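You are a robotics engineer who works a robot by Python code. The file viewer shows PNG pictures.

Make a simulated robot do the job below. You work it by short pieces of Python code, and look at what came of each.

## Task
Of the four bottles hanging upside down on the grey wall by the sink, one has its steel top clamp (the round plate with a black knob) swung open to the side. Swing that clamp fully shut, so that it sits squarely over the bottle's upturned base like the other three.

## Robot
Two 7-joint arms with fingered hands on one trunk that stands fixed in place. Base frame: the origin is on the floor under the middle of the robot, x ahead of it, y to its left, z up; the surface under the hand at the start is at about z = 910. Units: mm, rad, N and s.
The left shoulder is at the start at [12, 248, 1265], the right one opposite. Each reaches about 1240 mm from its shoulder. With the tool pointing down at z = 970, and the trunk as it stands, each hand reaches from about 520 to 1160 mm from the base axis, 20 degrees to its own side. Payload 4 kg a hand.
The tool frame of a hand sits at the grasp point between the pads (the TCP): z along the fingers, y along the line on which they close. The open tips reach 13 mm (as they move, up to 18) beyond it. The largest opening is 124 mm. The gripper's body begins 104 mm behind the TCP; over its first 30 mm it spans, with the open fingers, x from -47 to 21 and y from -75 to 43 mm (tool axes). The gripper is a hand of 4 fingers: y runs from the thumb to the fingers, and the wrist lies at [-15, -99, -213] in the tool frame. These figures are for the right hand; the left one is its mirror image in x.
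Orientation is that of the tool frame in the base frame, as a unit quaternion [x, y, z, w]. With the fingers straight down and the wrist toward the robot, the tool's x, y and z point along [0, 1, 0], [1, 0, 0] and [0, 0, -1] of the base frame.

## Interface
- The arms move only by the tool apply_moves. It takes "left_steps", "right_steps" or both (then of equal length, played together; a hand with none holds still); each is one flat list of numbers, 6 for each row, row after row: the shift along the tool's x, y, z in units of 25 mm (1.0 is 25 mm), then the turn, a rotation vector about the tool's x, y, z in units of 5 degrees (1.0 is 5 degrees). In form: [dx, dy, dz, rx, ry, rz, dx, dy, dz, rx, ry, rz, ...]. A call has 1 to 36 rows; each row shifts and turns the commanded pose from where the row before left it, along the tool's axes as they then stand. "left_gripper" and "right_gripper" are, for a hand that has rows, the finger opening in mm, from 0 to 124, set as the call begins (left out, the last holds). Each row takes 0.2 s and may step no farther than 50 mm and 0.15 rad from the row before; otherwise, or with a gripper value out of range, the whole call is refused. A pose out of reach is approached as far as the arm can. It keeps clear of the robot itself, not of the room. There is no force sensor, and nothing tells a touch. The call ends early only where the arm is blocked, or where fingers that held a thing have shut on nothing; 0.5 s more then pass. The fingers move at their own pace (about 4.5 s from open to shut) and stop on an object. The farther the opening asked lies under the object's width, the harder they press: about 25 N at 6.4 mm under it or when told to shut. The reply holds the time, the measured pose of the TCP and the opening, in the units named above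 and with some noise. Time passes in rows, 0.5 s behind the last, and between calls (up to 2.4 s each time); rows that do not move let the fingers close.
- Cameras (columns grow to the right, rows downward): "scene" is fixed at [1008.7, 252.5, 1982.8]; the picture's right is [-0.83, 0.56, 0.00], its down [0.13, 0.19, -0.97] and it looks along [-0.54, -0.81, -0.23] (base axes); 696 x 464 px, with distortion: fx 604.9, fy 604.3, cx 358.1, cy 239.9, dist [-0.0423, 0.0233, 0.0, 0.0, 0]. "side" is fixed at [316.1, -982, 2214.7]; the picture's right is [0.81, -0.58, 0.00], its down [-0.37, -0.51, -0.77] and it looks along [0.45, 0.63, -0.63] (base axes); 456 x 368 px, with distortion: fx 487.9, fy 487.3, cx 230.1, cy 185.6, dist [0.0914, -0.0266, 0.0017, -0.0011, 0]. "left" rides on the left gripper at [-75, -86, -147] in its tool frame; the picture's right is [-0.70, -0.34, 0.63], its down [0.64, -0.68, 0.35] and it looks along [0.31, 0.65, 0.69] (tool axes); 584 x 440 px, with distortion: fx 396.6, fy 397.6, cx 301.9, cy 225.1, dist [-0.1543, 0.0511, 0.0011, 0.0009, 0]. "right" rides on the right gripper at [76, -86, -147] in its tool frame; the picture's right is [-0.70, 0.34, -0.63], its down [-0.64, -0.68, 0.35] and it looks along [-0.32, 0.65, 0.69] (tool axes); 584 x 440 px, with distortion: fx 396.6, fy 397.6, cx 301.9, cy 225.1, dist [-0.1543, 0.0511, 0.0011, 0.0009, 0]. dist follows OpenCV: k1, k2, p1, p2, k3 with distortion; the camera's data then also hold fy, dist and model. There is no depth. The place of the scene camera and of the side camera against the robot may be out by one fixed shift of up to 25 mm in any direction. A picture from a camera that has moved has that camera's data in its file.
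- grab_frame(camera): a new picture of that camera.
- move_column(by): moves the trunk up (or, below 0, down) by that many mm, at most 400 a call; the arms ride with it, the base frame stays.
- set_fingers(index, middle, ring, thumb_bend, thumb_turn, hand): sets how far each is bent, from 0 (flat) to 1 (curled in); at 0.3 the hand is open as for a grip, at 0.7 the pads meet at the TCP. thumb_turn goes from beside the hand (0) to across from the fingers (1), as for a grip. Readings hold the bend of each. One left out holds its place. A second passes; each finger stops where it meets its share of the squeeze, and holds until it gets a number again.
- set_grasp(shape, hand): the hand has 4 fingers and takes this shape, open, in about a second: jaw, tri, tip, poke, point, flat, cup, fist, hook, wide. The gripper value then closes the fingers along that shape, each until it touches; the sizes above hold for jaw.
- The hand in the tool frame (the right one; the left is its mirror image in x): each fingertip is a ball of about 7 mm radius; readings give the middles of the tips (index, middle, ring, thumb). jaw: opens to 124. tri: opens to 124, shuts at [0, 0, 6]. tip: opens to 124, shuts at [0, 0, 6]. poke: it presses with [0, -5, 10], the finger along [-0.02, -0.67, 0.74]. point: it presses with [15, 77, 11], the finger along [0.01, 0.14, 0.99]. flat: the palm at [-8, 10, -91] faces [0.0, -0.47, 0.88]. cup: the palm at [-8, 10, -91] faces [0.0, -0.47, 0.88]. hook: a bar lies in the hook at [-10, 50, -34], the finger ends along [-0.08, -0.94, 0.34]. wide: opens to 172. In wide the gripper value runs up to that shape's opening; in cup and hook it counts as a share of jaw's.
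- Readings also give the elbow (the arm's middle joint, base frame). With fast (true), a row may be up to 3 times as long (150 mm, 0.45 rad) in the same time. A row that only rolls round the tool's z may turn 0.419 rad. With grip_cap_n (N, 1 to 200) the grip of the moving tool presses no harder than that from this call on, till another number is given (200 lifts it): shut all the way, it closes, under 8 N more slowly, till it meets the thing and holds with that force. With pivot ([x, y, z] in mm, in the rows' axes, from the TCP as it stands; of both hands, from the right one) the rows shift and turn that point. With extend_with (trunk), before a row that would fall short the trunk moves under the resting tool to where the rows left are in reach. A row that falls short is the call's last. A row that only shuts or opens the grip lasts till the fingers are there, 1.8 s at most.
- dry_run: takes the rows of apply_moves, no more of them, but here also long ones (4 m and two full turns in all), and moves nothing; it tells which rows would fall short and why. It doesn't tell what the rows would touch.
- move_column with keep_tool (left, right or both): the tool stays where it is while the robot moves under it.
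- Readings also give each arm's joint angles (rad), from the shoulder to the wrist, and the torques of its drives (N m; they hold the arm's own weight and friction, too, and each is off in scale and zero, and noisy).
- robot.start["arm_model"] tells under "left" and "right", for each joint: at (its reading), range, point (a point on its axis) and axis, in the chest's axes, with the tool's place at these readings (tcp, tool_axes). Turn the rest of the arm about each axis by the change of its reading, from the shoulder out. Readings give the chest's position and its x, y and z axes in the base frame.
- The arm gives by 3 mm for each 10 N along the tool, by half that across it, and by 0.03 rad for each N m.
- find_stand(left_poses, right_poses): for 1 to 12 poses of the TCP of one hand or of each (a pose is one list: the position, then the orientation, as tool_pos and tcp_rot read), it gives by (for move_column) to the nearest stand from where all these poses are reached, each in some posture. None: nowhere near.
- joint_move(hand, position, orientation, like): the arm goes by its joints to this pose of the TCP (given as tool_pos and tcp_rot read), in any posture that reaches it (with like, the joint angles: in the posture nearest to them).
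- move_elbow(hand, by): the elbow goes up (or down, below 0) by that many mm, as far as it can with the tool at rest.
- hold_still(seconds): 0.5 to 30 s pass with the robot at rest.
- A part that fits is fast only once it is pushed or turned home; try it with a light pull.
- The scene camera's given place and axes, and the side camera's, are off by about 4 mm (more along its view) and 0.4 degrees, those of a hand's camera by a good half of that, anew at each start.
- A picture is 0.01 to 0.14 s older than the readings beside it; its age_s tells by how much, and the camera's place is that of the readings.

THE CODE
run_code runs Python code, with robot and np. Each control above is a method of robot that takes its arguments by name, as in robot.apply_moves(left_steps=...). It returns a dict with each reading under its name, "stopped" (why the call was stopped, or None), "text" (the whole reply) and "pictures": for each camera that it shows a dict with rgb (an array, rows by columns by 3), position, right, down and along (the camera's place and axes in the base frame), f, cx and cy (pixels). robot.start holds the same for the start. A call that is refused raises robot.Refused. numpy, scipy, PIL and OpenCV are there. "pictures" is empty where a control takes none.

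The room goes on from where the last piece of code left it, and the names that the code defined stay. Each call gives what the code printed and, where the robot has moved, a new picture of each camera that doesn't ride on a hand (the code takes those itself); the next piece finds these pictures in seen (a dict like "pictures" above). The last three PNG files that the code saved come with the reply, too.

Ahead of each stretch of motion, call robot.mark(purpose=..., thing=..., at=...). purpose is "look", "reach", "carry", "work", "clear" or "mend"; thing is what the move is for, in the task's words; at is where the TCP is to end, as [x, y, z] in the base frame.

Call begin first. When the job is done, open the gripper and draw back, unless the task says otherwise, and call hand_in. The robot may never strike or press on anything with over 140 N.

Request:
begin()

```text
The code runs in /workdir/runs/start0.
time_s: 0.0
left_tool_pos: [632.1, -51.8, 1771.4]
left_tcp_rot: [0.707, 0.707, -0.001, -0.001]
left_finger_gap: 123.8
left_shape: jaw
left_bend: [0.3, 0.3, 0.3, 0.3, 0.98]
left_fingertips: [[-8.3, 69.1, 4.4], [9.3, 69.3, 4.6], [26.6, 70.1, 0.1], [0.2, -69.3, 1.1]]
left_joint angles: [2.395, 0.11, -1.257, 0.911, -1.641, 1.932, -2.327]
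left_joint torques: [36.31, 4.79, 9.01, -4.82, -0.4, -0.55, -0.02]
left_elbow: [363.0, 269.9, 1651.9]
right_tool_pos: [417.1, -544.5, 1848.9]
right_tcp_rot: [0.707, 0.707, 0.0, -0.001]
right_finger_gap: 123.8
right_shape: jaw
right_bend: [0.3, 0.3, 0.3, 0.3, 0.98]
right_fingertips: [[8.4, 68.7, 6.2], [-8.1, 68.6, 5.3], [-26.1, 69.5, -0.1], [-0.3, -69.3, 0.9]]
right_joint angles: [0.009, 2.421, 0.785, 1.014, 2.161, -1.843, 0.105]
right_joint torques: [11.78, 27.1, 5.74, -5.06, 0.12, 0.55, 0.57]
right_elbow: [38.4, -572.2, 1672.3]
trunk travel left (down, up): [-420.0, 58.0]
chest position: [-25.0, -3.5, 1262.8]
chest axes: [[0.9999, 0.0, -0.012], [0.0, 1.0, 0.0033], [0.012, -0.0033, 0.9999]]
at 0 s; pictures: scene, side
```

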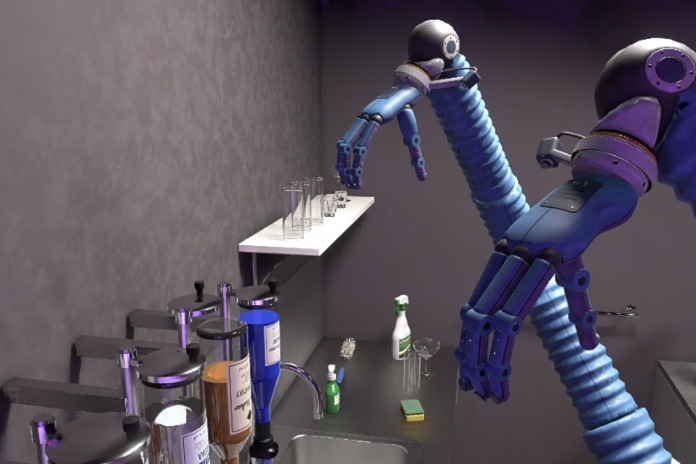

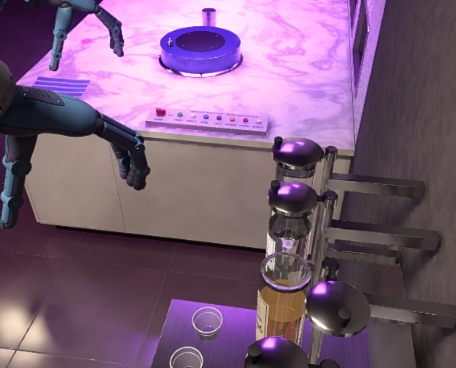

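```python
from PIL import Image
import cv2, json
print(robot.start.keys())
print(robot.start['arm_model'])
P={}
for c in ['scene','side','left','right']:
    r=robot.grab_frame(camera=c)
    P[c]=r['pictures'][c]
    print(c,{k:v for k,v in P[c].items() if k!='rgb'})
def crop(p,box,s,name):
    im=Image.fromarray(p['rgb']).crop(box)
    im=im.resize((im.width*s,im.height*s),Image.BICUBIC); im.save(name)
crop(P['scene'],(0,250,320,464),4,'a.png')
crop(P['side'],(230,120,456,368),4,'b.png')
Image.fromarray(np.hstack([P['left']['rgb'],P['right']['rgb']])).save('c.png')
```

```text
dict_keys(['stopped', 'text', 'time_s', 'left_tool_pos', 'left_tcp_rot', 'left_finger_gap', 'left_shape', 'left_bend', 'left_fingertips', 'left_joint angles', 'left_joint torques', 'left_elbow', 'right_tool_pos', 'right_tcp_rot', 'right_finger_gap', 'right_shape', 'right_bend', 'right_fingertips', 'right_joint angles', 'right_joint torques', 'right_elbow', 'trunk travel left (down, up)', 'chest position', 'chest axes', 'pictures', 'arm_model'])
{'left': {'at': [2.39442, 0.11065, -1.25716, 0.91054, -1.64096, 1.93278, -2.3267], 'range': [[-1.15192, 2.96706], [-0.40143, 2.56563], [-2.56563, 2.56563], [0.03491, 2.51327], [-2.86234, 2.86234], [-2.00713, 2.00713], [-3.00197, 3.00197]], 'point': [[36.4, 166.9, 1.5], [36.4, 252.2, 1.2], [141.4, 269.8, 115.2], [380.8, 276.3, 391.8], [448.2, 196.8, 510.3], [542.8, -24.1, 731.2], [576.5, -24.3, 687.7]], 'axis': [[0.0, -1.0, 0.0033], [-0.7356, 0.0022, 0.6774], [-0.6733, -0.1128, -0.7307], [0.7228, -0.3086, -0.6183], [-0.2898, 0.6768, -0.6767], [0.5751, 0.6883, 0.4421], [-0.6128, 0.0044, 0.7902]], 'slides': [False, False, False, False, False, False, False], 'tcp': [644.8, -40.3, 519.5], 'tool_axes': [[0.0001, 1.0, -0.0055], [0.9999, 0.0, 0.0138], [0.0138, -0.0055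, -0.9999]]}, 'right': {'at': [0.00803, 2.42042, 0.78505, 1.01456, 2.16089, -1.84272, 0.10507], 'range': [[-1.15192, 2.96706], [-0.40143, 2.56563], [-2.56563, 2.56563], [0.03491, 2.51327], [-2.86234, 2.86234], [-2.00713, 2.00713], [-3.00197, 3.00197]], 'point': [[36.3, -158.6, 2.5], [36.3, -243.9, 2.8], [35.1, -346.5, 120.3], [57.8, -566.5, 411.8], [134.9, -581.1, 548.7], [328.1, -546.9, 809.5], [361.9, -547.1, 766.1]], 'axis': [[0.0, -1.0, 0.0033], [-0.9999, 0.0, -0.0109], [-0.0082, -0.6578, 0.7532], [-0.7118, 0.5328, 0.4576], [0.5921, 0.1048, 0.799], [0.0822, -0.9942, 0.0695], [0.6132, -0.0045, -0.7899]], 'slides': [False, False, False, False, False, False, False], 'tcp': [430.3, -533.0, 597.7], 'tool_axes': [[0.0006, 1.0, -0.0052], [0.9999, -0.0006, 0.0143], [0.0143, -0.0052, -0.9999]]}}
scene {'position': array([1008.7,  252.5, 1982.8]), 'right': array([-0.8299,  0.5579,  0.    ]), 'down': array([ 0.1273,  0.1894, -0.9736]), 'along': array([-0.5432, -0.808 , -0.2282]), 'f': 604.9, 'cx': 358.1, 'cy': 239.9, 'fy': 604.3, 'dist': array([-0.0423,  0.0233,  0.    ,  0.    ,  0.    ]), 'model': 'radial', 'age_s': 0.125}
side {'position': array([ 316.1, -982. , 2214.7]), 'right': array([ 0.8124, -0.5831,  0.    ]), 'down': array([-0.3691, -0.5142, -0.7742]), 'along': array([ 0.4514,  0.629 , -0.6329]), 'f': 487.9, 'cx': 230.1, 'cy': 185.6, 'fy': 487.3, 'dist': array([ 0.0914, -0.0266,  0.0017, -0.0011,  0.    ]), 'model': 'radial', 'age_s': 0.12}
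left {'position': array([ 545.1, -127. , 1917.2]), 'right': array([-0.3375, -0.694 , -0.6359]), 'down': array([-0.6813,  0.6463, -0.3436]), 'along': array([ 0.6495,  0.3173, -0.691 ]), 'f': 396.6, 'cx': 301.9, 'cy': 225.1, 'fy': 397.6, 'dist': array([-0.1543,  0.0511,  0.0011,  0.0009,  0.    ]), 'model': 'radial', 'age_s': 0.137}
right {'position': array([ 331.8, -469.3, 1995.7]), 'right': array([ 0.3375, -0.6971,  0.6325]), 'down': array([-0.6818, -0.6443, -0.3464]), 'along': array([ 0.649 , -0.3144, -0.6928]), 'f': 396.6, 'cx': 301.9, 'cy': 225.1, 'fy': 397.6, 'dist': array([-0.1543,  0.0511,  0.0011,  0.0009,  0.    ]), 'model': 'radial', 'age_s': 0.126}
at 0 s; pictures: a.png, b.png, c.png
```

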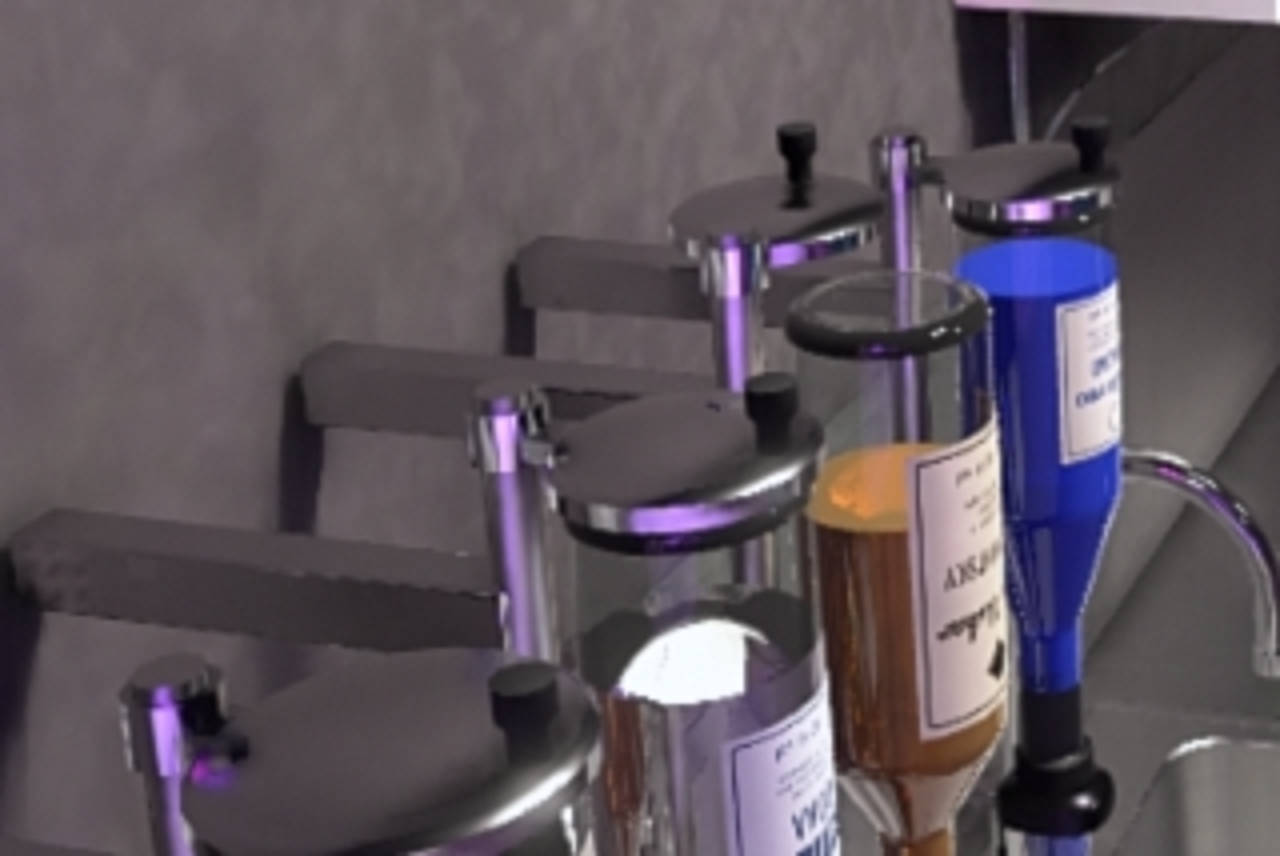

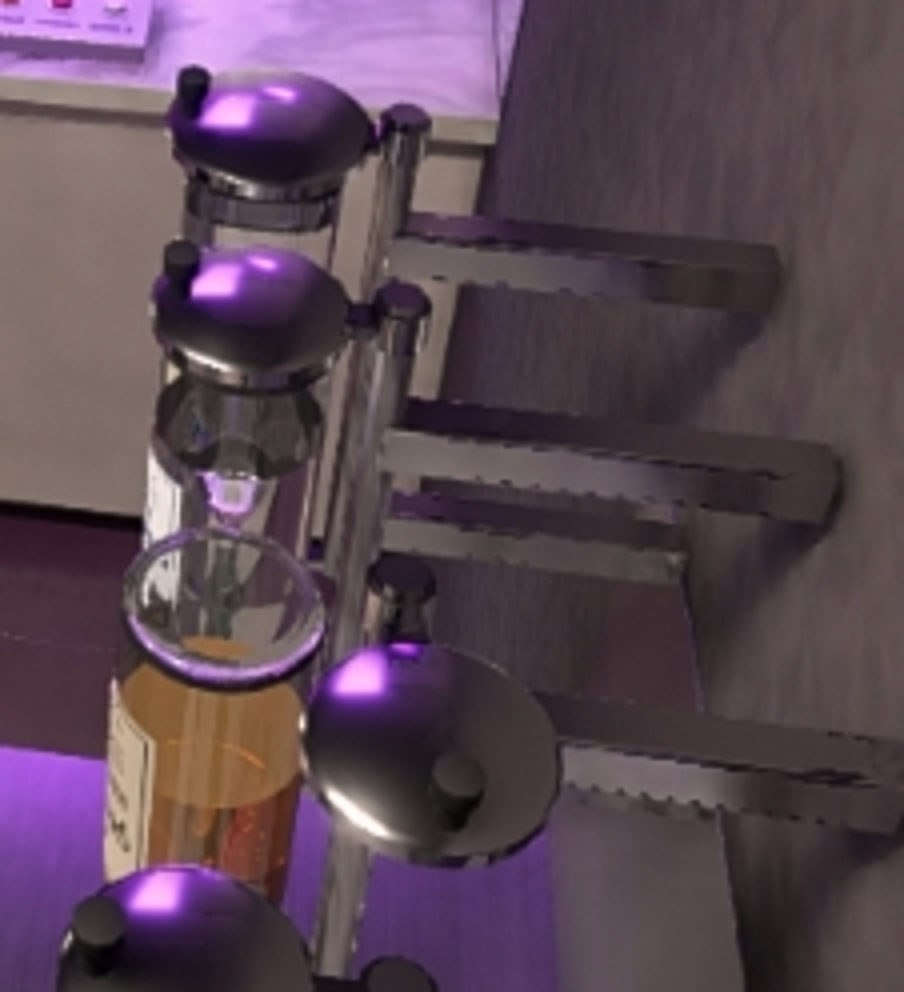

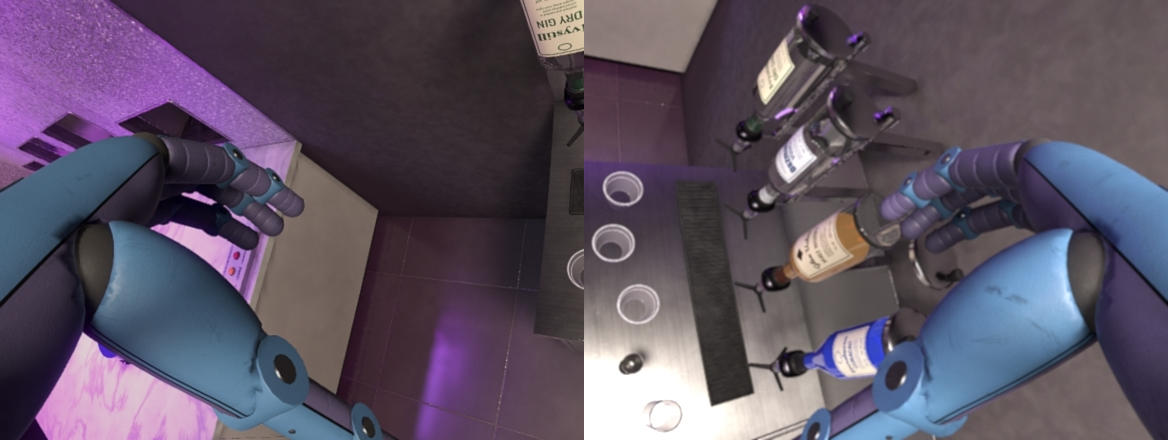

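```python
def K(p): return np.array([[p['f'],0,p['cx']],[0,p['fy'],p['cy']],[0,0,1]])
def Rc(p): return np.array([p['right'],p['down'],p['along']])
def ray(p,uv):
    n=cv2.undistortPoints(np.array([[uv]],float),K(p),np.array(p['dist']))[0,0]
    d=Rc(p).T@np.array([n[0],n[1],1]); return np.array(p['position']),d/np.linalg.norm(d)
def proj(p,X):
    X=np.atleast_2d(X).astype(float)
    Xc=(X-p['position'])@Rc(p).T
    return cv2.projectPoints(Xc,np.zeros(3),np.zeros(3),K(p),np.array(p['dist']))[0][:,0]
def tri(rs):
    A=np.zeros((3,3));b=np.zeros(3)
    for o,d in rs:
        M=np.eye(3)-np.outer(d,d);A+=M;b+=M@o
    X=np.linalg.solve(A,b)
    return X,[round(float(np.linalg.norm(np.cross(X-o,d))),1) for o,d in rs]
def un(uv,off,s): return ((uv[0]+.5)/s-.5+off[0],(uv[1]+.5)/s-.5+off[1])
F={'k1':((523,680),(193,76)),'k2':((771,381),(180,252)),'k3':((796,128),(457,775)),'k4':((1091,122),(97,918)),
'p1':((173,672),(405,115)),'p2':((507,393),(403,298)),'p3':((733,240),(402,577)),'p4':((898,135),(398,980)),'b3':((888,310),(225,603))}
X={}
for k,(a,b) in F.items():
    X[k],e=tri([ray(P['scene'],un(a,(0,250),4)),ray(P['side'],un(b,(230,120),4))])
    print(k,X[k].round(1),e, proj(P['right'],X[k]).round(1))
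crop(P['right'],(150,0,430,400),3,'c.png')
crop(P['scene'],(150,265,290,365),8,'a.png')
crop(P['side'],(245,240,385,368),8,'b.png')
```

```text
k1 [ 887.5 -356.6 1653. ] [1.2, 1.2] [[230.1   2.8]]
k2 [ 776.7 -478.8 1668.5] [1.5, 1.5] [[264.4  87.1]]
k3 [ 673.6 -745.9 1668.8] [1.6, 1.6] [[376.5 268.2]]
k4 [ 547.  -713.6 1658.8] [0.9, 0.9] [[327.9 336.3]]
p1 [ 963.5 -434.5 1641.7] [1.2, 1.2] [[281.3  29.1]]
p2 [ 845.9 -548.9 1655.5] [0.7, 0.7] [[311.  105.6]]
p3 [ 730.9 -664.2 1653. ] [0.3, 0.3] [[340.1 205.3]]
p4 [ 615.2 -779.2 1647.3] [0.4, 0.4] [[370.3 320.6]]
b3 [ 684.1 -619.6 1627.6] [0.5, 0.5] [[295.1 213.3]]
at 0 s; pictures: c.png, a.png, b.png
```

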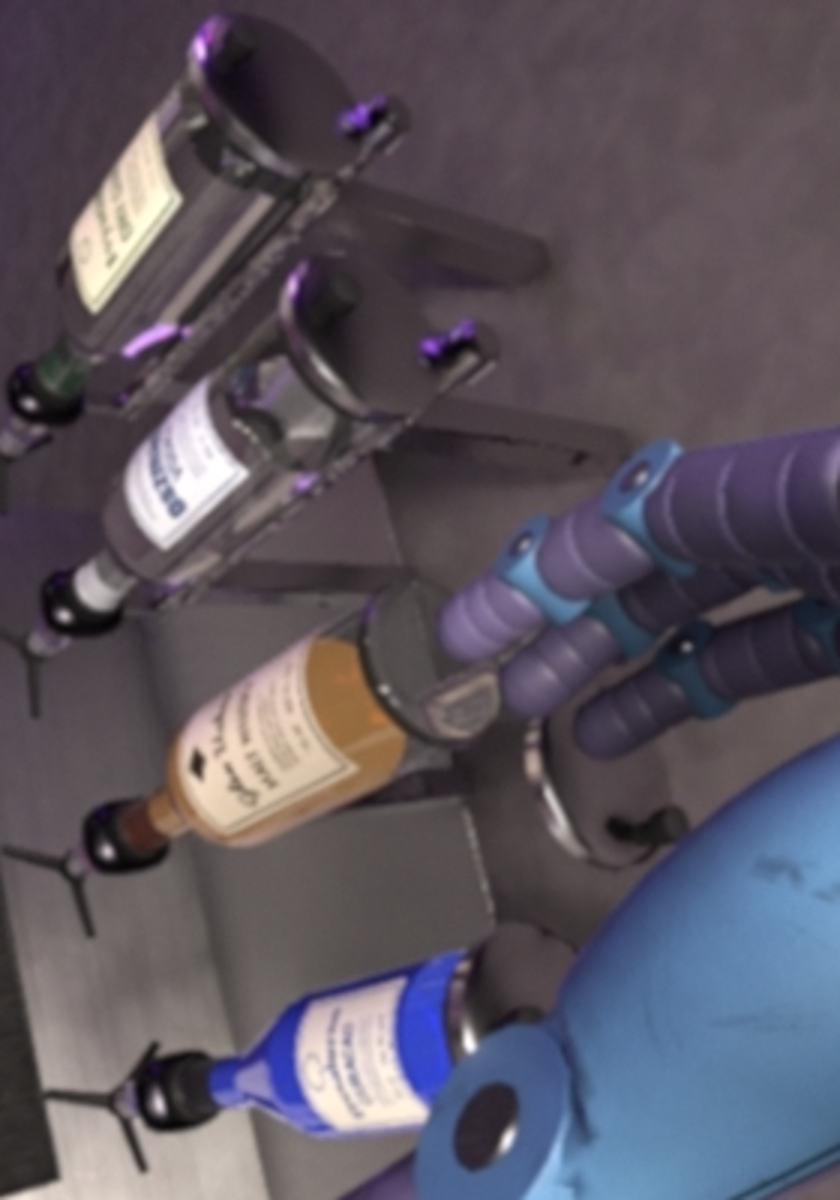

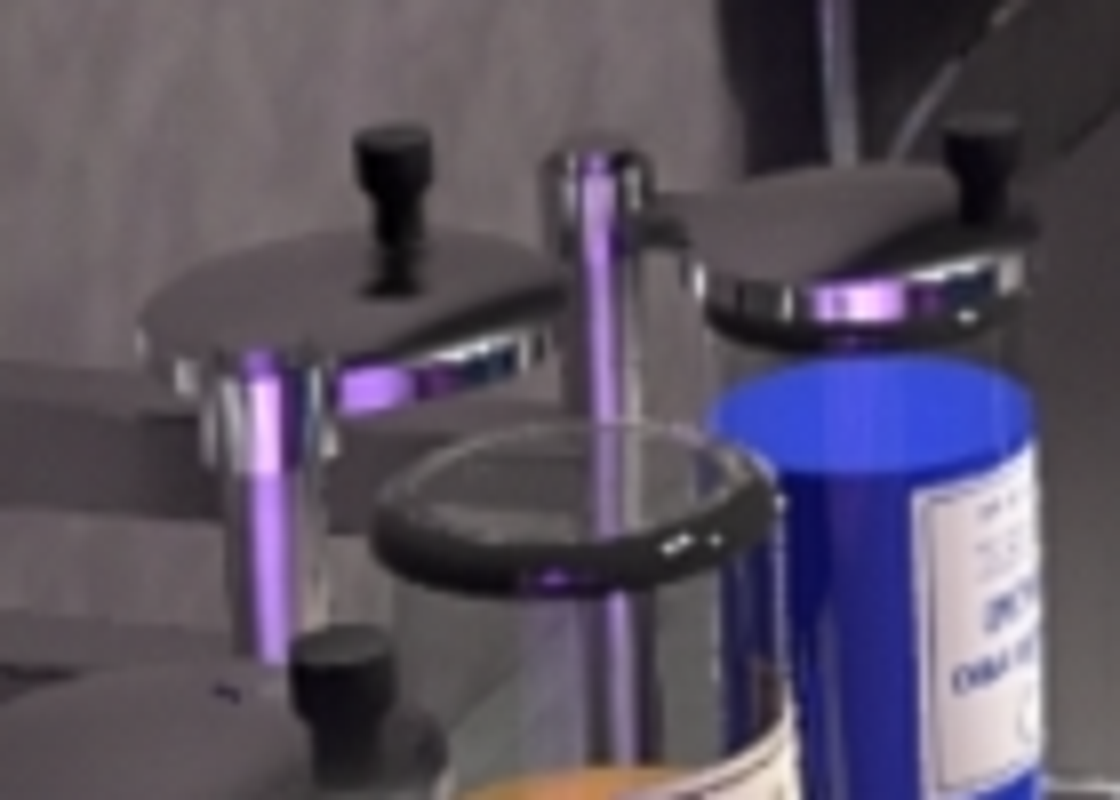

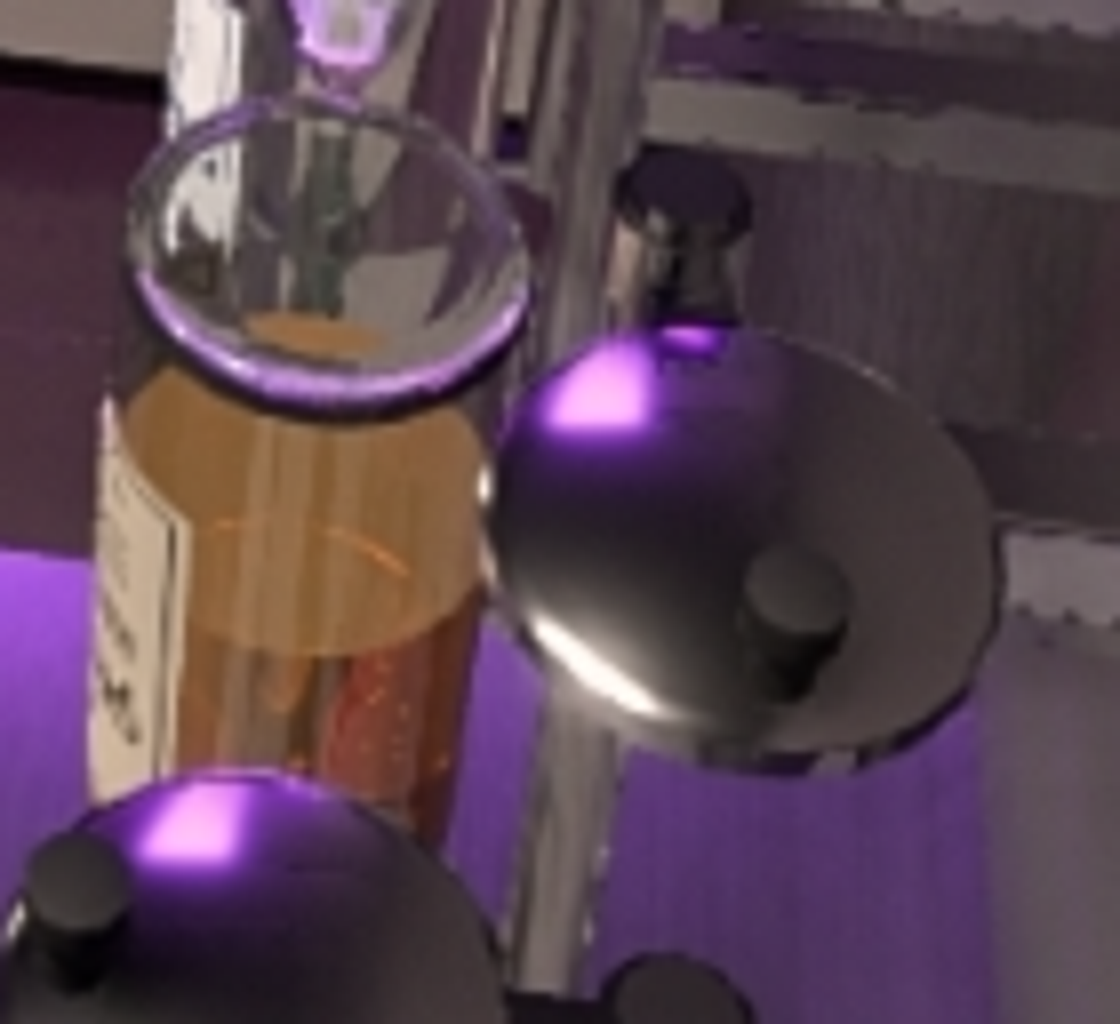

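```python
def avg(c,n=6):
    ps=[robot.grab_frame(camera=c)['pictures'][c] for i in range(n)]
    p=dict(ps[-1]); p['rgb']=np.mean([q['rgb'].astype(float) for q in ps],0)
    for k in ['position','right','down','along']: p[k]=np.mean([q[k] for q in ps],0)
    return p
def cr(p,box,s,g=0.65):
    a=(255*(np.clip(p['rgb'],0,255)/255.)**g).astype(np.uint8)
    im=Image.fromarray(a).crop(box)
    return im.resize((im.width*s,im.height*s),Image.BICUBIC)
A0={c:avg(c) for c in ['scene','side','right']}
cr(A0['right'],(200,0,330,145),8).save('a.png')
cr(A0['right'],(260,180,400,360),6).save('b.png')
cr(A0['side'],(260,130,350,225),10).save('c.png')
```

```text
at 0 s; pictures: a.png, b.png, c.png
```

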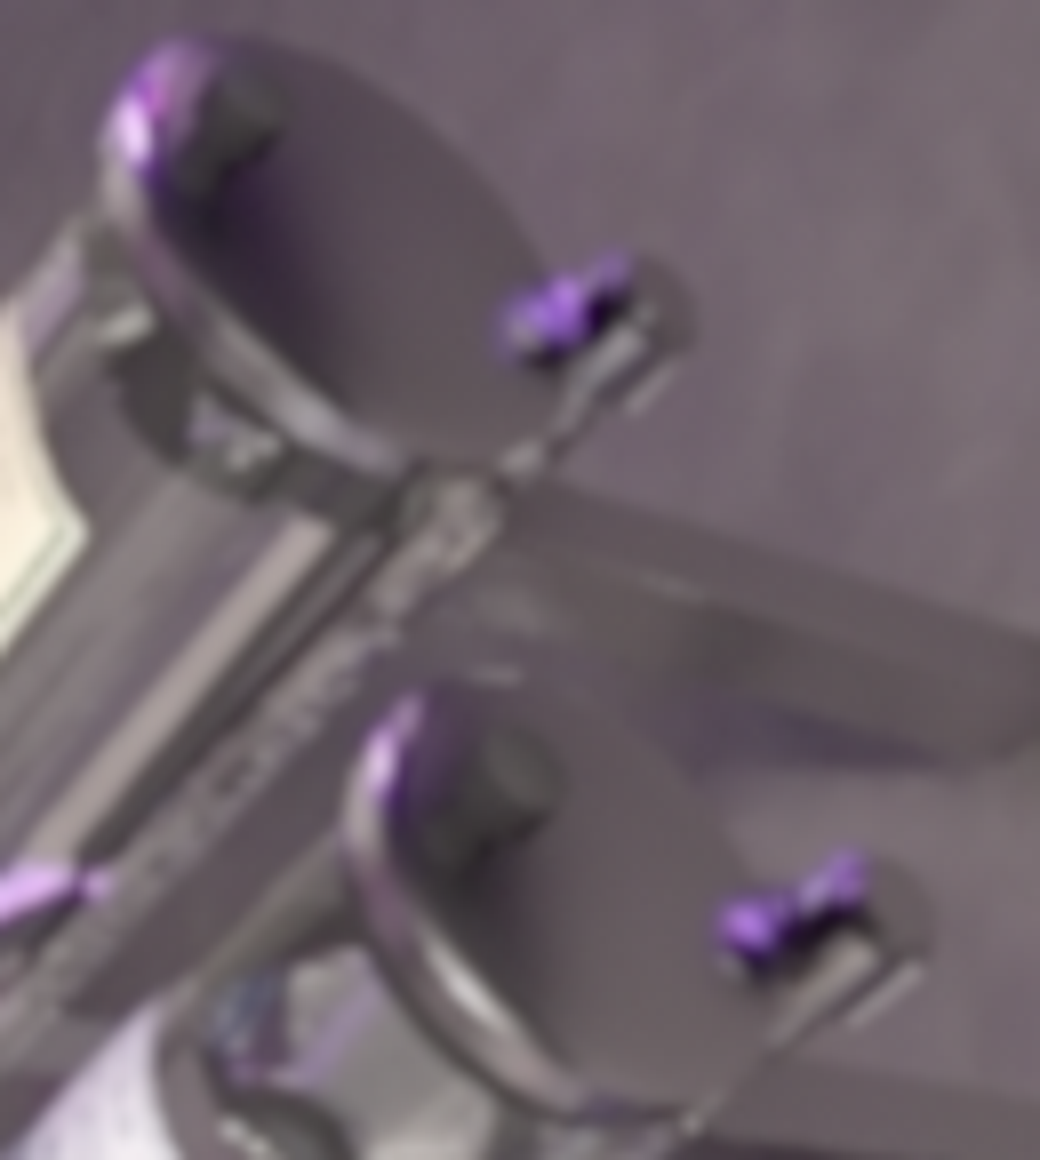

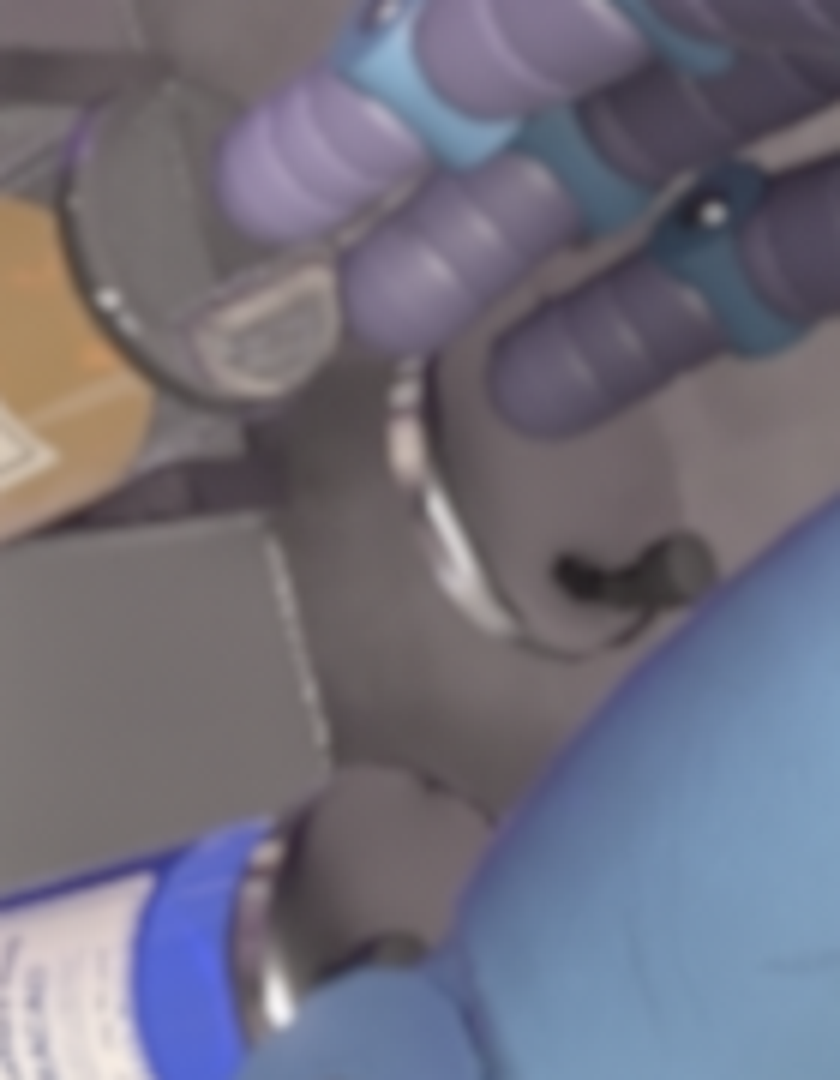

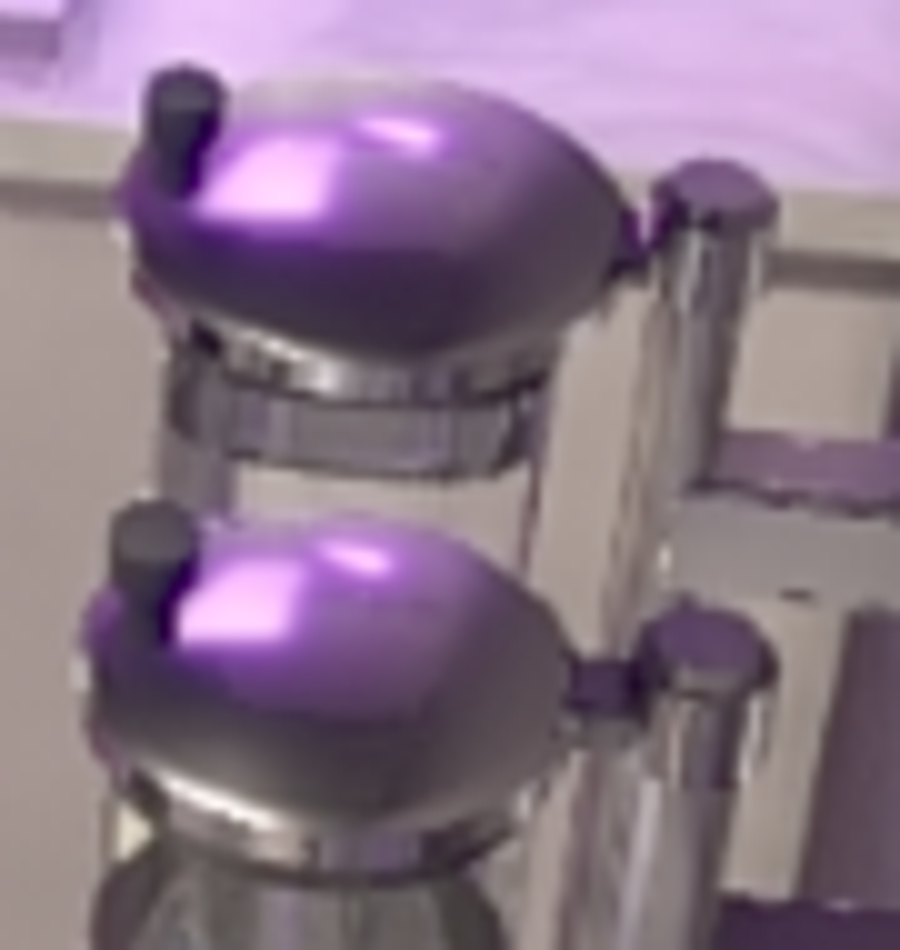

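```python
from scipy.optimize import least_squares
from scipy.spatial.transform import Rotation as Rot
obsR={'k1':un((250,100),(200,0),8),'k2':un((522,767),(200,0),8),'p1':un((650,303),(200,0),8),'p2':un((885,908),(200,0),8),'k3':un((692,564),(260,180),6)}
def res(s): return np.concatenate([proj(A0['right'],X[k]+s)[0]-obsR[k] for k in obsR])
o=least_squares(res,np.zeros(3)); print(o.x,o.fun.round(1))
from PIL import ImageDraw
def tips(r,h):
    R=Rot.from_quat(r[h+'_tcp_rot']).as_matrix()
    return np.array(r[h+'_fingertips'])@R.T+r[h+'_tool_pos']
def draw(p,box,s,pts,g=0.65):
    im=cr(p,box,s,g);d=ImageDraw.Draw(im)
    for Xs,col in pts:
        for u,v in proj(p,Xs):
            x=(u-box[0]+.5)*s-.5;y=(v-box[1]+.5)*s-.5
            d.ellipse([x-2,y-2,x+2,y+2],fill=col)
    return im
TR=tips(robot.start,'right');TL=tips(robot.start,'left')
T=np.vstack([TR,TL])
draw(A0['scene'],(320,130,450,210),8,[(T,'red'),(T-o.x,'lime')]).save('a.png')
draw(A0['scene'],(440,300,620,420),6,[(T,'red'),(T-o.x,'lime')]).save('b.png')
draw(A0['side'],(0,30,170,240),5,[(T,'red'),(T-o.x,'lime')]).save('c.png')
```

```text
[  1.26468648  -8.62399318 -11.18860176] [ 0.  -0.2 -0.2  0.5  0.4 -0.5  0.3  0.1 -0.4 -0.1]
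at 0 s; pictures: a.png, b.png, c.png
```

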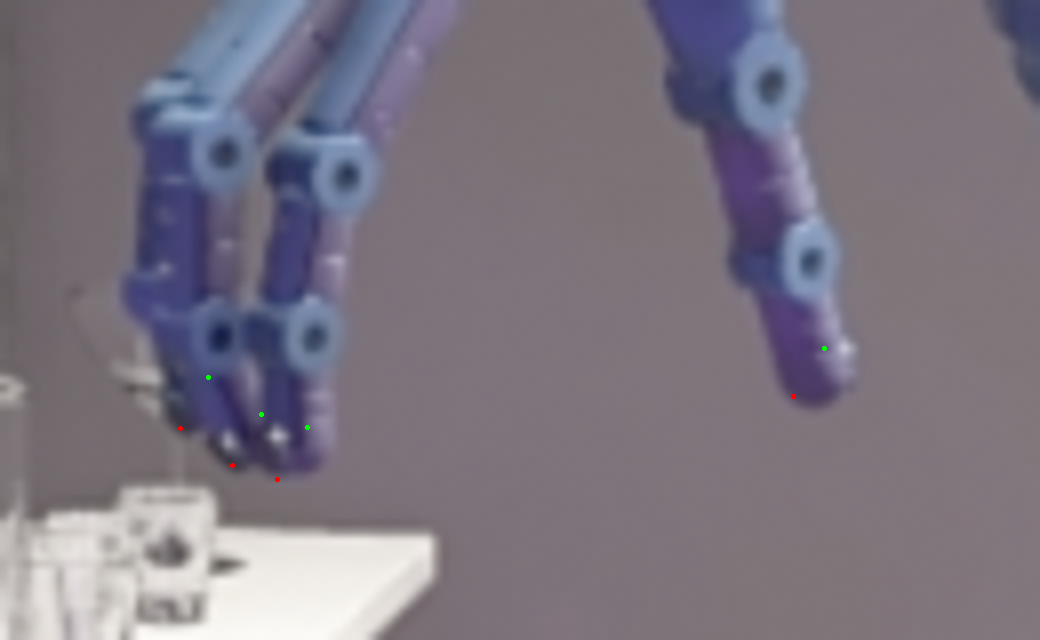

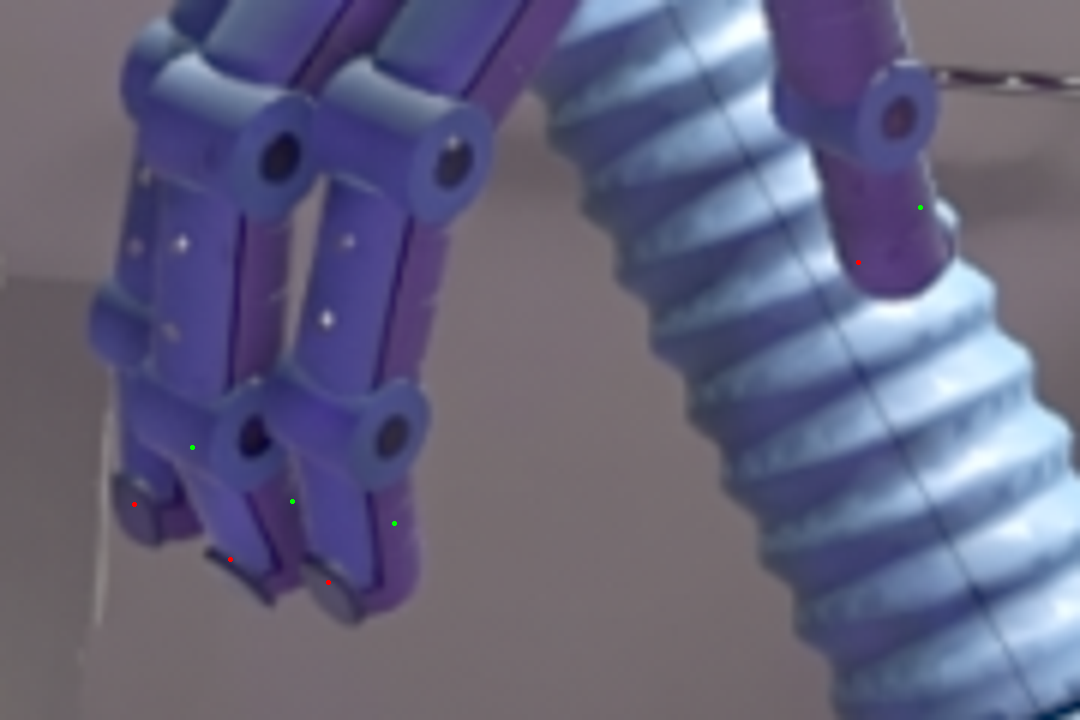

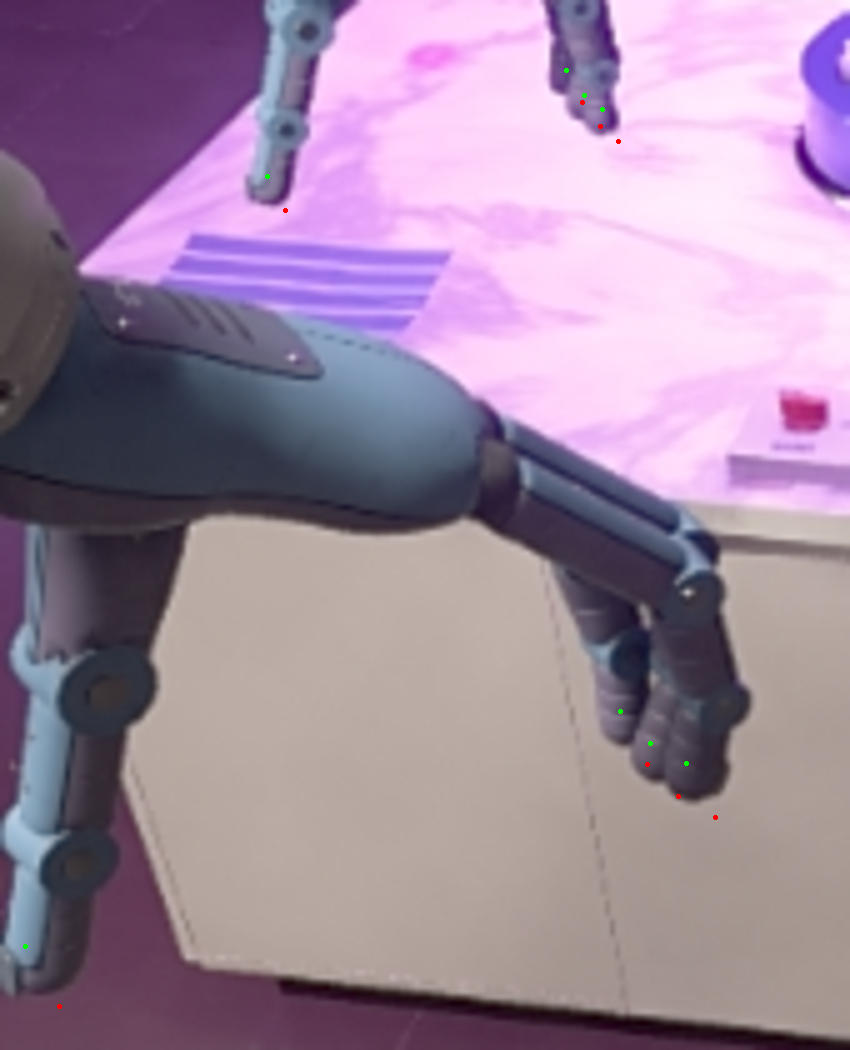

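```python
OBS=[] # (cam, picture, name or known point, uv, sigma)
for k,(a,b) in F.items():
    OBS.append(('scene',A0['scene'],k,un(a,(0,250),4),.6)); OBS.append(('side',A0['side'],k,un(b,(230,120),4),.6))
for k in obsR: OBS.append(('right',A0['right'],k,obsR[k],.7))
OBS+= [('scene',A0['scene'],TR[3],un((817,372),(320,130),8),1),('scene',A0['scene'],TR[0],un((298,445),(320,130),8),1),
('scene',A0['scene'],TL[3],un((895,245),(440,300),6),1.5),('scene',A0['scene'],TL[2],un((360,568),(440,300),6),1.5),
('side',A0['side'],TR[3],un((40,958),(0,30),5),1.2),('side',A0['side'],TR[2],un((695,770),(0,30),5),1.2),('side',A0['side'],TR[0],un((624,718),(0,30),5),1.2),
('side',A0['side'],TL[3],un((270,184),(0,30),5),1),('side',A0['side'],TL[0],un((602,113),(0,30),5),1)]
cams=['scene','side','right']
def corr(c,p,v):
    i=cams.index(c); e=v[3+6*i:9+6*i]; q=dict(p); R=Rc(p)
    q['position']=np.array(p['position'])+R.T@e[:3]+(v[:3] if c!='right' else 0)
    R2=Rot.from_rotvec(np.radians(e[3:])).as_matrix()@R
    q['right'],q['down'],q['along']=R2; return q
def ba():
    names=list(X)
    sig=np.array([12]*3+[2.5,2.5,4,.25,.25,.25]*2+[1.5,1.5,2.2,.15,.15,.15])
    def f(v):
        Y=dict(zip(names,v[21:].reshape(-1,3)))
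        r=[v[:21]/sig]
        for c,p,k,uv,s in OBS:
            r.append((proj(corr(c,p,v),Y[k] if isinstance(k,str) else k)[0]-uv)/s)
        return np.concatenate(r)
    o=least_squares(f,np.concatenate([np.zeros(21)]+[X[k] for k in names]))
    sd=np.sqrt(np.diag(np.linalg.inv(o.jac.T@o.jac)))
    print('cost',o.cost,'max',abs(o.fun).max(),o.x[:21].round(2))
    Y=dict(zip(names,o.x[21:].reshape(-1,3)))
    for k,s in zip(names,sd[21:].reshape(-1,3)): print(k,Y[k].round(1),s.round(1))
    for i in '1234':
        d=Y['k'+i]-Y['p'+i]; print(i,np.hypot(*d[:2]).round(1),np.degrees(np.arctan2(d[1],d[0])).round(1),d[2].round(1))
    return o.x,Y
V,Y=ba()
R0=np.array([[0,1,0],[1,0,0],[0,0,-1.]]).T
def Rz(a): return Rot.from_euler('z',a,degrees=True).as_matrix()
def rows(p,R,poses):
    out=[]
    for q,S in poses:
        out+=list(R.T@(q-p)/25)+list(np.degrees(Rot.from_matrix(R.T@S).as_rotvec())/5); p,R=q,S
    return [float(x) for x in out]
def pose(r): return np.array(r['right_tool_pos'],float),Rot.from_quat(r['right_tcp_rot']).as_matrix()
p0,Rs=pose(robot.start)
for y0,fr in [(0,1),(-20,1),(-35,1),(20,1),(-35,.5)]:
    ps=[(Y['k3']+[0,0,60],Rz(y0)@R0),(Y['k3'],Rz(y0)@R0)]
    for a in np.linspace(0,-100,11)[1:]:
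        ps.append((Y['p3']+Rz(a)@(Y['k3']-Y['p3']),Rz(y0+a*fr)@R0))
    ps.append((ps[-1][0]+[0,0,80],ps[-1][1]))
    print(y0,fr,robot.dry_run(right_steps=rows(p0,Rs,ps))['text'])
```

```text
cost 4.902252383417249 max 0.9234702939680182 [-1.55 -7.45 -6.18  0.81 -0.3   0.13  0.08  0.07  0.23  0.94  0.53  0.58
  0.1  -0.09 -0.07  0.44  0.44 -0.65  0.01 -0.06 -0.06]
k1 [ 886.1 -366.7 1644.2] [1.6 1.6 1.3]
k2 [ 775.7 -488.  1660.4] [1.4 1.5 1.2]
k3 [ 672.6 -754.5 1660.2] [1.4 1.6 1.5]
k4 [ 546.  -722.1 1650.5] [1.3 1.6 1.6]
p1 [ 962.4 -444.4 1632.4] [1.7 1.7 1.5]
p2 [ 844.8 -558.1 1646.8] [1.6 1.6 1.4]
p3 [ 729.9 -673.3 1644.5] [1.5 1.7 1.5]
p4 [ 614.4 -788.  1638.7] [1.4 1.8 1.8]
b3 [ 683.  -628.6 1619.1] [1.4 1.7 1.5]
1 109.0 134.5 11.7
2 98.4 134.6 13.6
3 99.4 -125.2 15.7
4 95.0 136.1 11.8
0 1 right hand would fall short: row 1, 12, 13 (row 1: joint 2 at its end (1 is at the shoulder); short by 29.0 mm and 0.0 rad; another posture of the arm reaches the last pose; with extend_with the robot looks for a place from which the rows are in reach)
right fingertips at the last pose, as now bent (base frame): [[655.0, -671.0, 1738.0], [639.0, -668.0, 1738.0], [622.0, -666.0, 1743.0], [672.0, -534.0, 1742.0]]
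-20 1 right hand would fall short: row 11, 12, 13 (row 11: joint 2, 6 at its end (1 is at the shoulder); short by 17.0 mm and 0.175 rad; the last pose is in reach with the trunk moved by 50.0 mm; with extend_with the robot looks for a place from which the rows are in reach)
right fingertips at the last pose, as now bent (base frame): [[632.0, -665.0, 1738.0], [617.0, -657.0, 1738.0], [602.0, -649.0, 1743.0], [694.0, -542.0, 1742.0]]
-35 1 right hand would fall short: row 9, 10, 11, 12, 13 (row 9: joint 2, 6 at its end (1 is at the shoulder); short by 4.0 mm and 0.035 rad; no clear posture reaches the last pose from here; it does with the tool turned by [-0.367, -0.367, 0.0] rad about the base axes; with extend_with the robot looks for a place from which the rows are in reach)
right fingertips at the last pose, as now bent (base frame): [[616.0, -656.0, 1738.0], [604.0, -644.0, 1738.0], [592.0, -632.0, 1743.0], [708.0, -553.0, 1742.0]]
20 1 right hand would fall short: row 1, 2, 13 (row 1: joint 2 at its end (1 is at the shoulder); short by 68.0 mm and 0.07 rad; another posture of the arm reaches the last pose; with extend_with the robot looks for a place from which the rows are in reach)
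right fingertips at the last pose, as now bent (base frame): [[679.0, -669.0, 1738.0], [662.0, -672.0, 1738.0], [646.0, -676.0, 1743.0], [647.0, -534.0, 1742.0]]
-35 0.5 right hand would fall short: row 13 (row 13: joint 2, 6 at its end (1 is at the shoulder); short by 27.0 mm and 0.0 rad; another posture of the arm reaches the last pose; with extend_with the robot looks for a place from which the rows are in reach)
right fingertips at the last pose, as now bent (base frame): [[673.0, -670.0, 1738.0], [656.0, -671.0, 1738.0], [639.0, -674.0, 1743.0], [653.0, -533.0, 1742.0]]
at 0 s; pictures: scene, side
```

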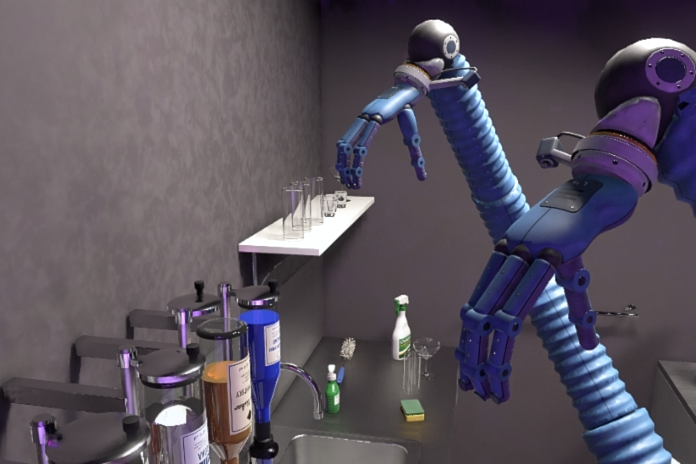

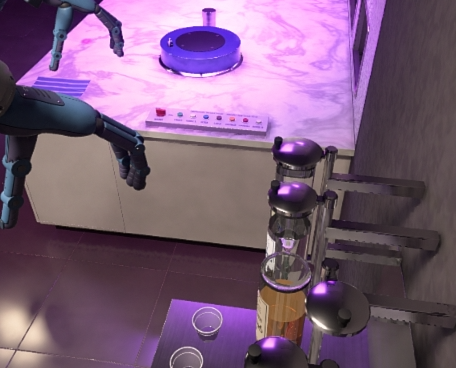

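```python
from scipy.spatial.transform import Slerp
def Rt(ax,a): return Rot.from_euler(ax,a,degrees=True).as_matrix()
def line(p,R,q,S,n,ease=False):
    sl=Slerp([0,1],Rot.from_matrix([R,S])); out=[]
    for t in np.linspace(0,1,n+1)[1:]:
        if ease: t=min(1,.5-.5*np.cos(np.pi*t))
        out.append((p+(q-p)*t,sl(t).as_matrix()))
    return out
for y0,fr,tx,ty in [(-10,1,0,0),(-10,.8,0,0),(-20,.7,0,0),(-10,1,8,0),(0,1,8,0),(0,.9,8,0),(-10,.8,8,0),(-10,1,0,-10),(0,1,8,-10),(-10,1,8,-10),(-20,1,8,-10)]:
    G=R0@Rt('x',-tx)@Rt('y',-ty)
    S=Rz(y0)@G
    ps=line(p0,Rs,Y['k3']+[0,0,45],S,8)+[(Y['k3'],S)]
    for a in np.linspace(0,-102,11)[1:]:
        ps.append((Y['p3']+Rz(a)@(Y['k3']-Y['p3']),Rz(y0+a*fr)@G))
    ps.append((ps[-1][0]+[0,0,40],ps[-1][1]))
    ps.append((ps[-1][0]+[-120,60,20],Rz(40)@ps[-1][1]))
    print(y0,fr,tx,ty,(G@[-15,-99,-213]).round(),robot.dry_run(right_steps=rows(p0,Rs,ps))['text'].split('\n')[0][:170])
```

```text
-10 1 0 0 [-99. -15. 213.] right hand would fall short: row 18, 19, 20, 21 (row 18: joint 2, 6 at its end (1 is at the shoulder); short by 6.0 mm and 0.052 rad; another posture of the arm reaches t
-10 0.8 0 0 [-99. -15. 213.] right hand would fall short: row 20 (row 20: joint 2, 6 at its end (1 is at the shoulder); short by 18.0 mm and 0.0 rad; another posture of the arm reaches the last pose;
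-20 0.7 0 0 [-99. -15. 213.] right hand would fall short: row 20 (row 20: joint 2, 6 at its end (1 is at the shoulder); short by 18.0 mm and 0.0 rad; another posture of the arm reaches the last pose;
-10 1 8 0 [-128.  -15.  197.] right hand would fall short: row 18, 19, 20, 21 (row 18: joint 2, 6 at its end (1 is at the shoulder); short by 6.0 mm and 0.052 rad; another posture of the arm reaches t
0 1 8 0 [-128.  -15.  197.] right hand would fall short: row 19, 20, 21 (row 19: joint 2, 6 at its end (1 is at the shoulder); short by 9.0 mm and 0.087 rad; another posture of the arm reaches the l
0 0.9 8 0 [-128.  -15.  197.] right hand would fall short: row 20 (row 20: joint 2, 6 at its end (1 is at the shoulder); short by 11.0 mm and 0.0 rad; another posture of the arm reaches the last pose;
-10 0.8 8 0 [-128.  -15.  197.] right hand would fall short: row 20 (row 20: joint 2, 6 at its end (1 is at the shoulder); short by 8.0 mm and 0.0 rad; another posture of the arm reaches the last pose; 
-10 1 0 -10 [-99. -52. 207.] right hand would fall short: row 8, 19, 20, 21 (row 8: the arm is stretched; short by 12.0 mm and 0.0 rad; another posture of the arm reaches the last pose; with extend_w
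0 1 8 -10 [-127.  -52.  191.] every row is in reach
-10 1 8 -10 [-127.  -52.  191.] right hand would fall short: row 19, 20, 21 (row 19: joint 2, 6 at its end (1 is at the shoulder); short by 7.0 mm and 0.07 rad; another posture of the arm reaches the la
-20 1 8 -10 [-127.  -52.  191.] right hand would fall short: row 18, 19, 20, 21 (row 18: joint 2, 6 at its end (1 is at the shoulder); short by 3.0 mm and 0.035 rad; another posture of the arm reaches t
at 0 s; pictures: scene, side
```

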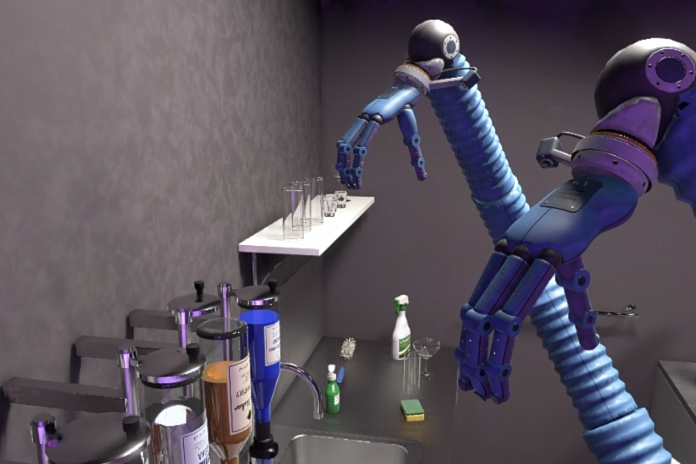

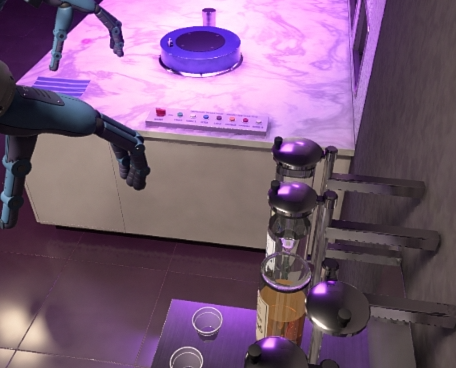

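```python
for y0,fr,tx,ty in [(-5,.8,8,-5),(-10,.7,8,0),(-10,.7,8,-5),(-10,.8,8,-8),(-5,.85,8,-8),(-15,.7,8,-6)]:
    G=R0@Rt('x',-tx)@Rt('y',-ty)
    S=Rz(y0)@G
    ps=line(p0,Rs,Y['k3']+[0,0,60],S,8)+[(Y['k3'],S)]
    for a in np.linspace(0,-104,11)[1:]:
        ps.append((Y['p3']+Rz(a)@(Y['k3']-Y['p3']),Rz(y0+a*fr)@G))
    ps.append((ps[-1][0]+[0,0,55],ps[-1][1]))
    ps.append((ps[-1][0]+[-120,60,20],Rz(40)@ps[-1][1]))
    print(y0,fr,tx,ty,robot.dry_run(right_steps=rows(p0,Rs,ps))['text'].split('\n')[0][:140])
    print((np.array([[8,13,5],[-9,13,5],[-25,13,0],[0,-15,6]])@G.T).round(1)[:,2])
```

```text
-5 0.8 8 -5 every row is in reach
[-2.4 -3.9 -0.3 -8. ]
-10 0.7 8 0 every row is in reach
[-3.1 -3.1  1.8 -8. ]
-10 0.7 8 -5 every row is in reach
[-2.4 -3.9 -0.3 -8. ]
-10 0.8 8 -8 every row is in reach
[-2.  -4.3 -1.6 -8. ]
-5 0.85 8 -8 every row is in reach
[-2.  -4.3 -1.6 -8. ]
-15 0.7 8 -6 every row is in reach
[-2.3 -4.  -0.8 -8. ]
at 0 s; pictures: scene, side
```

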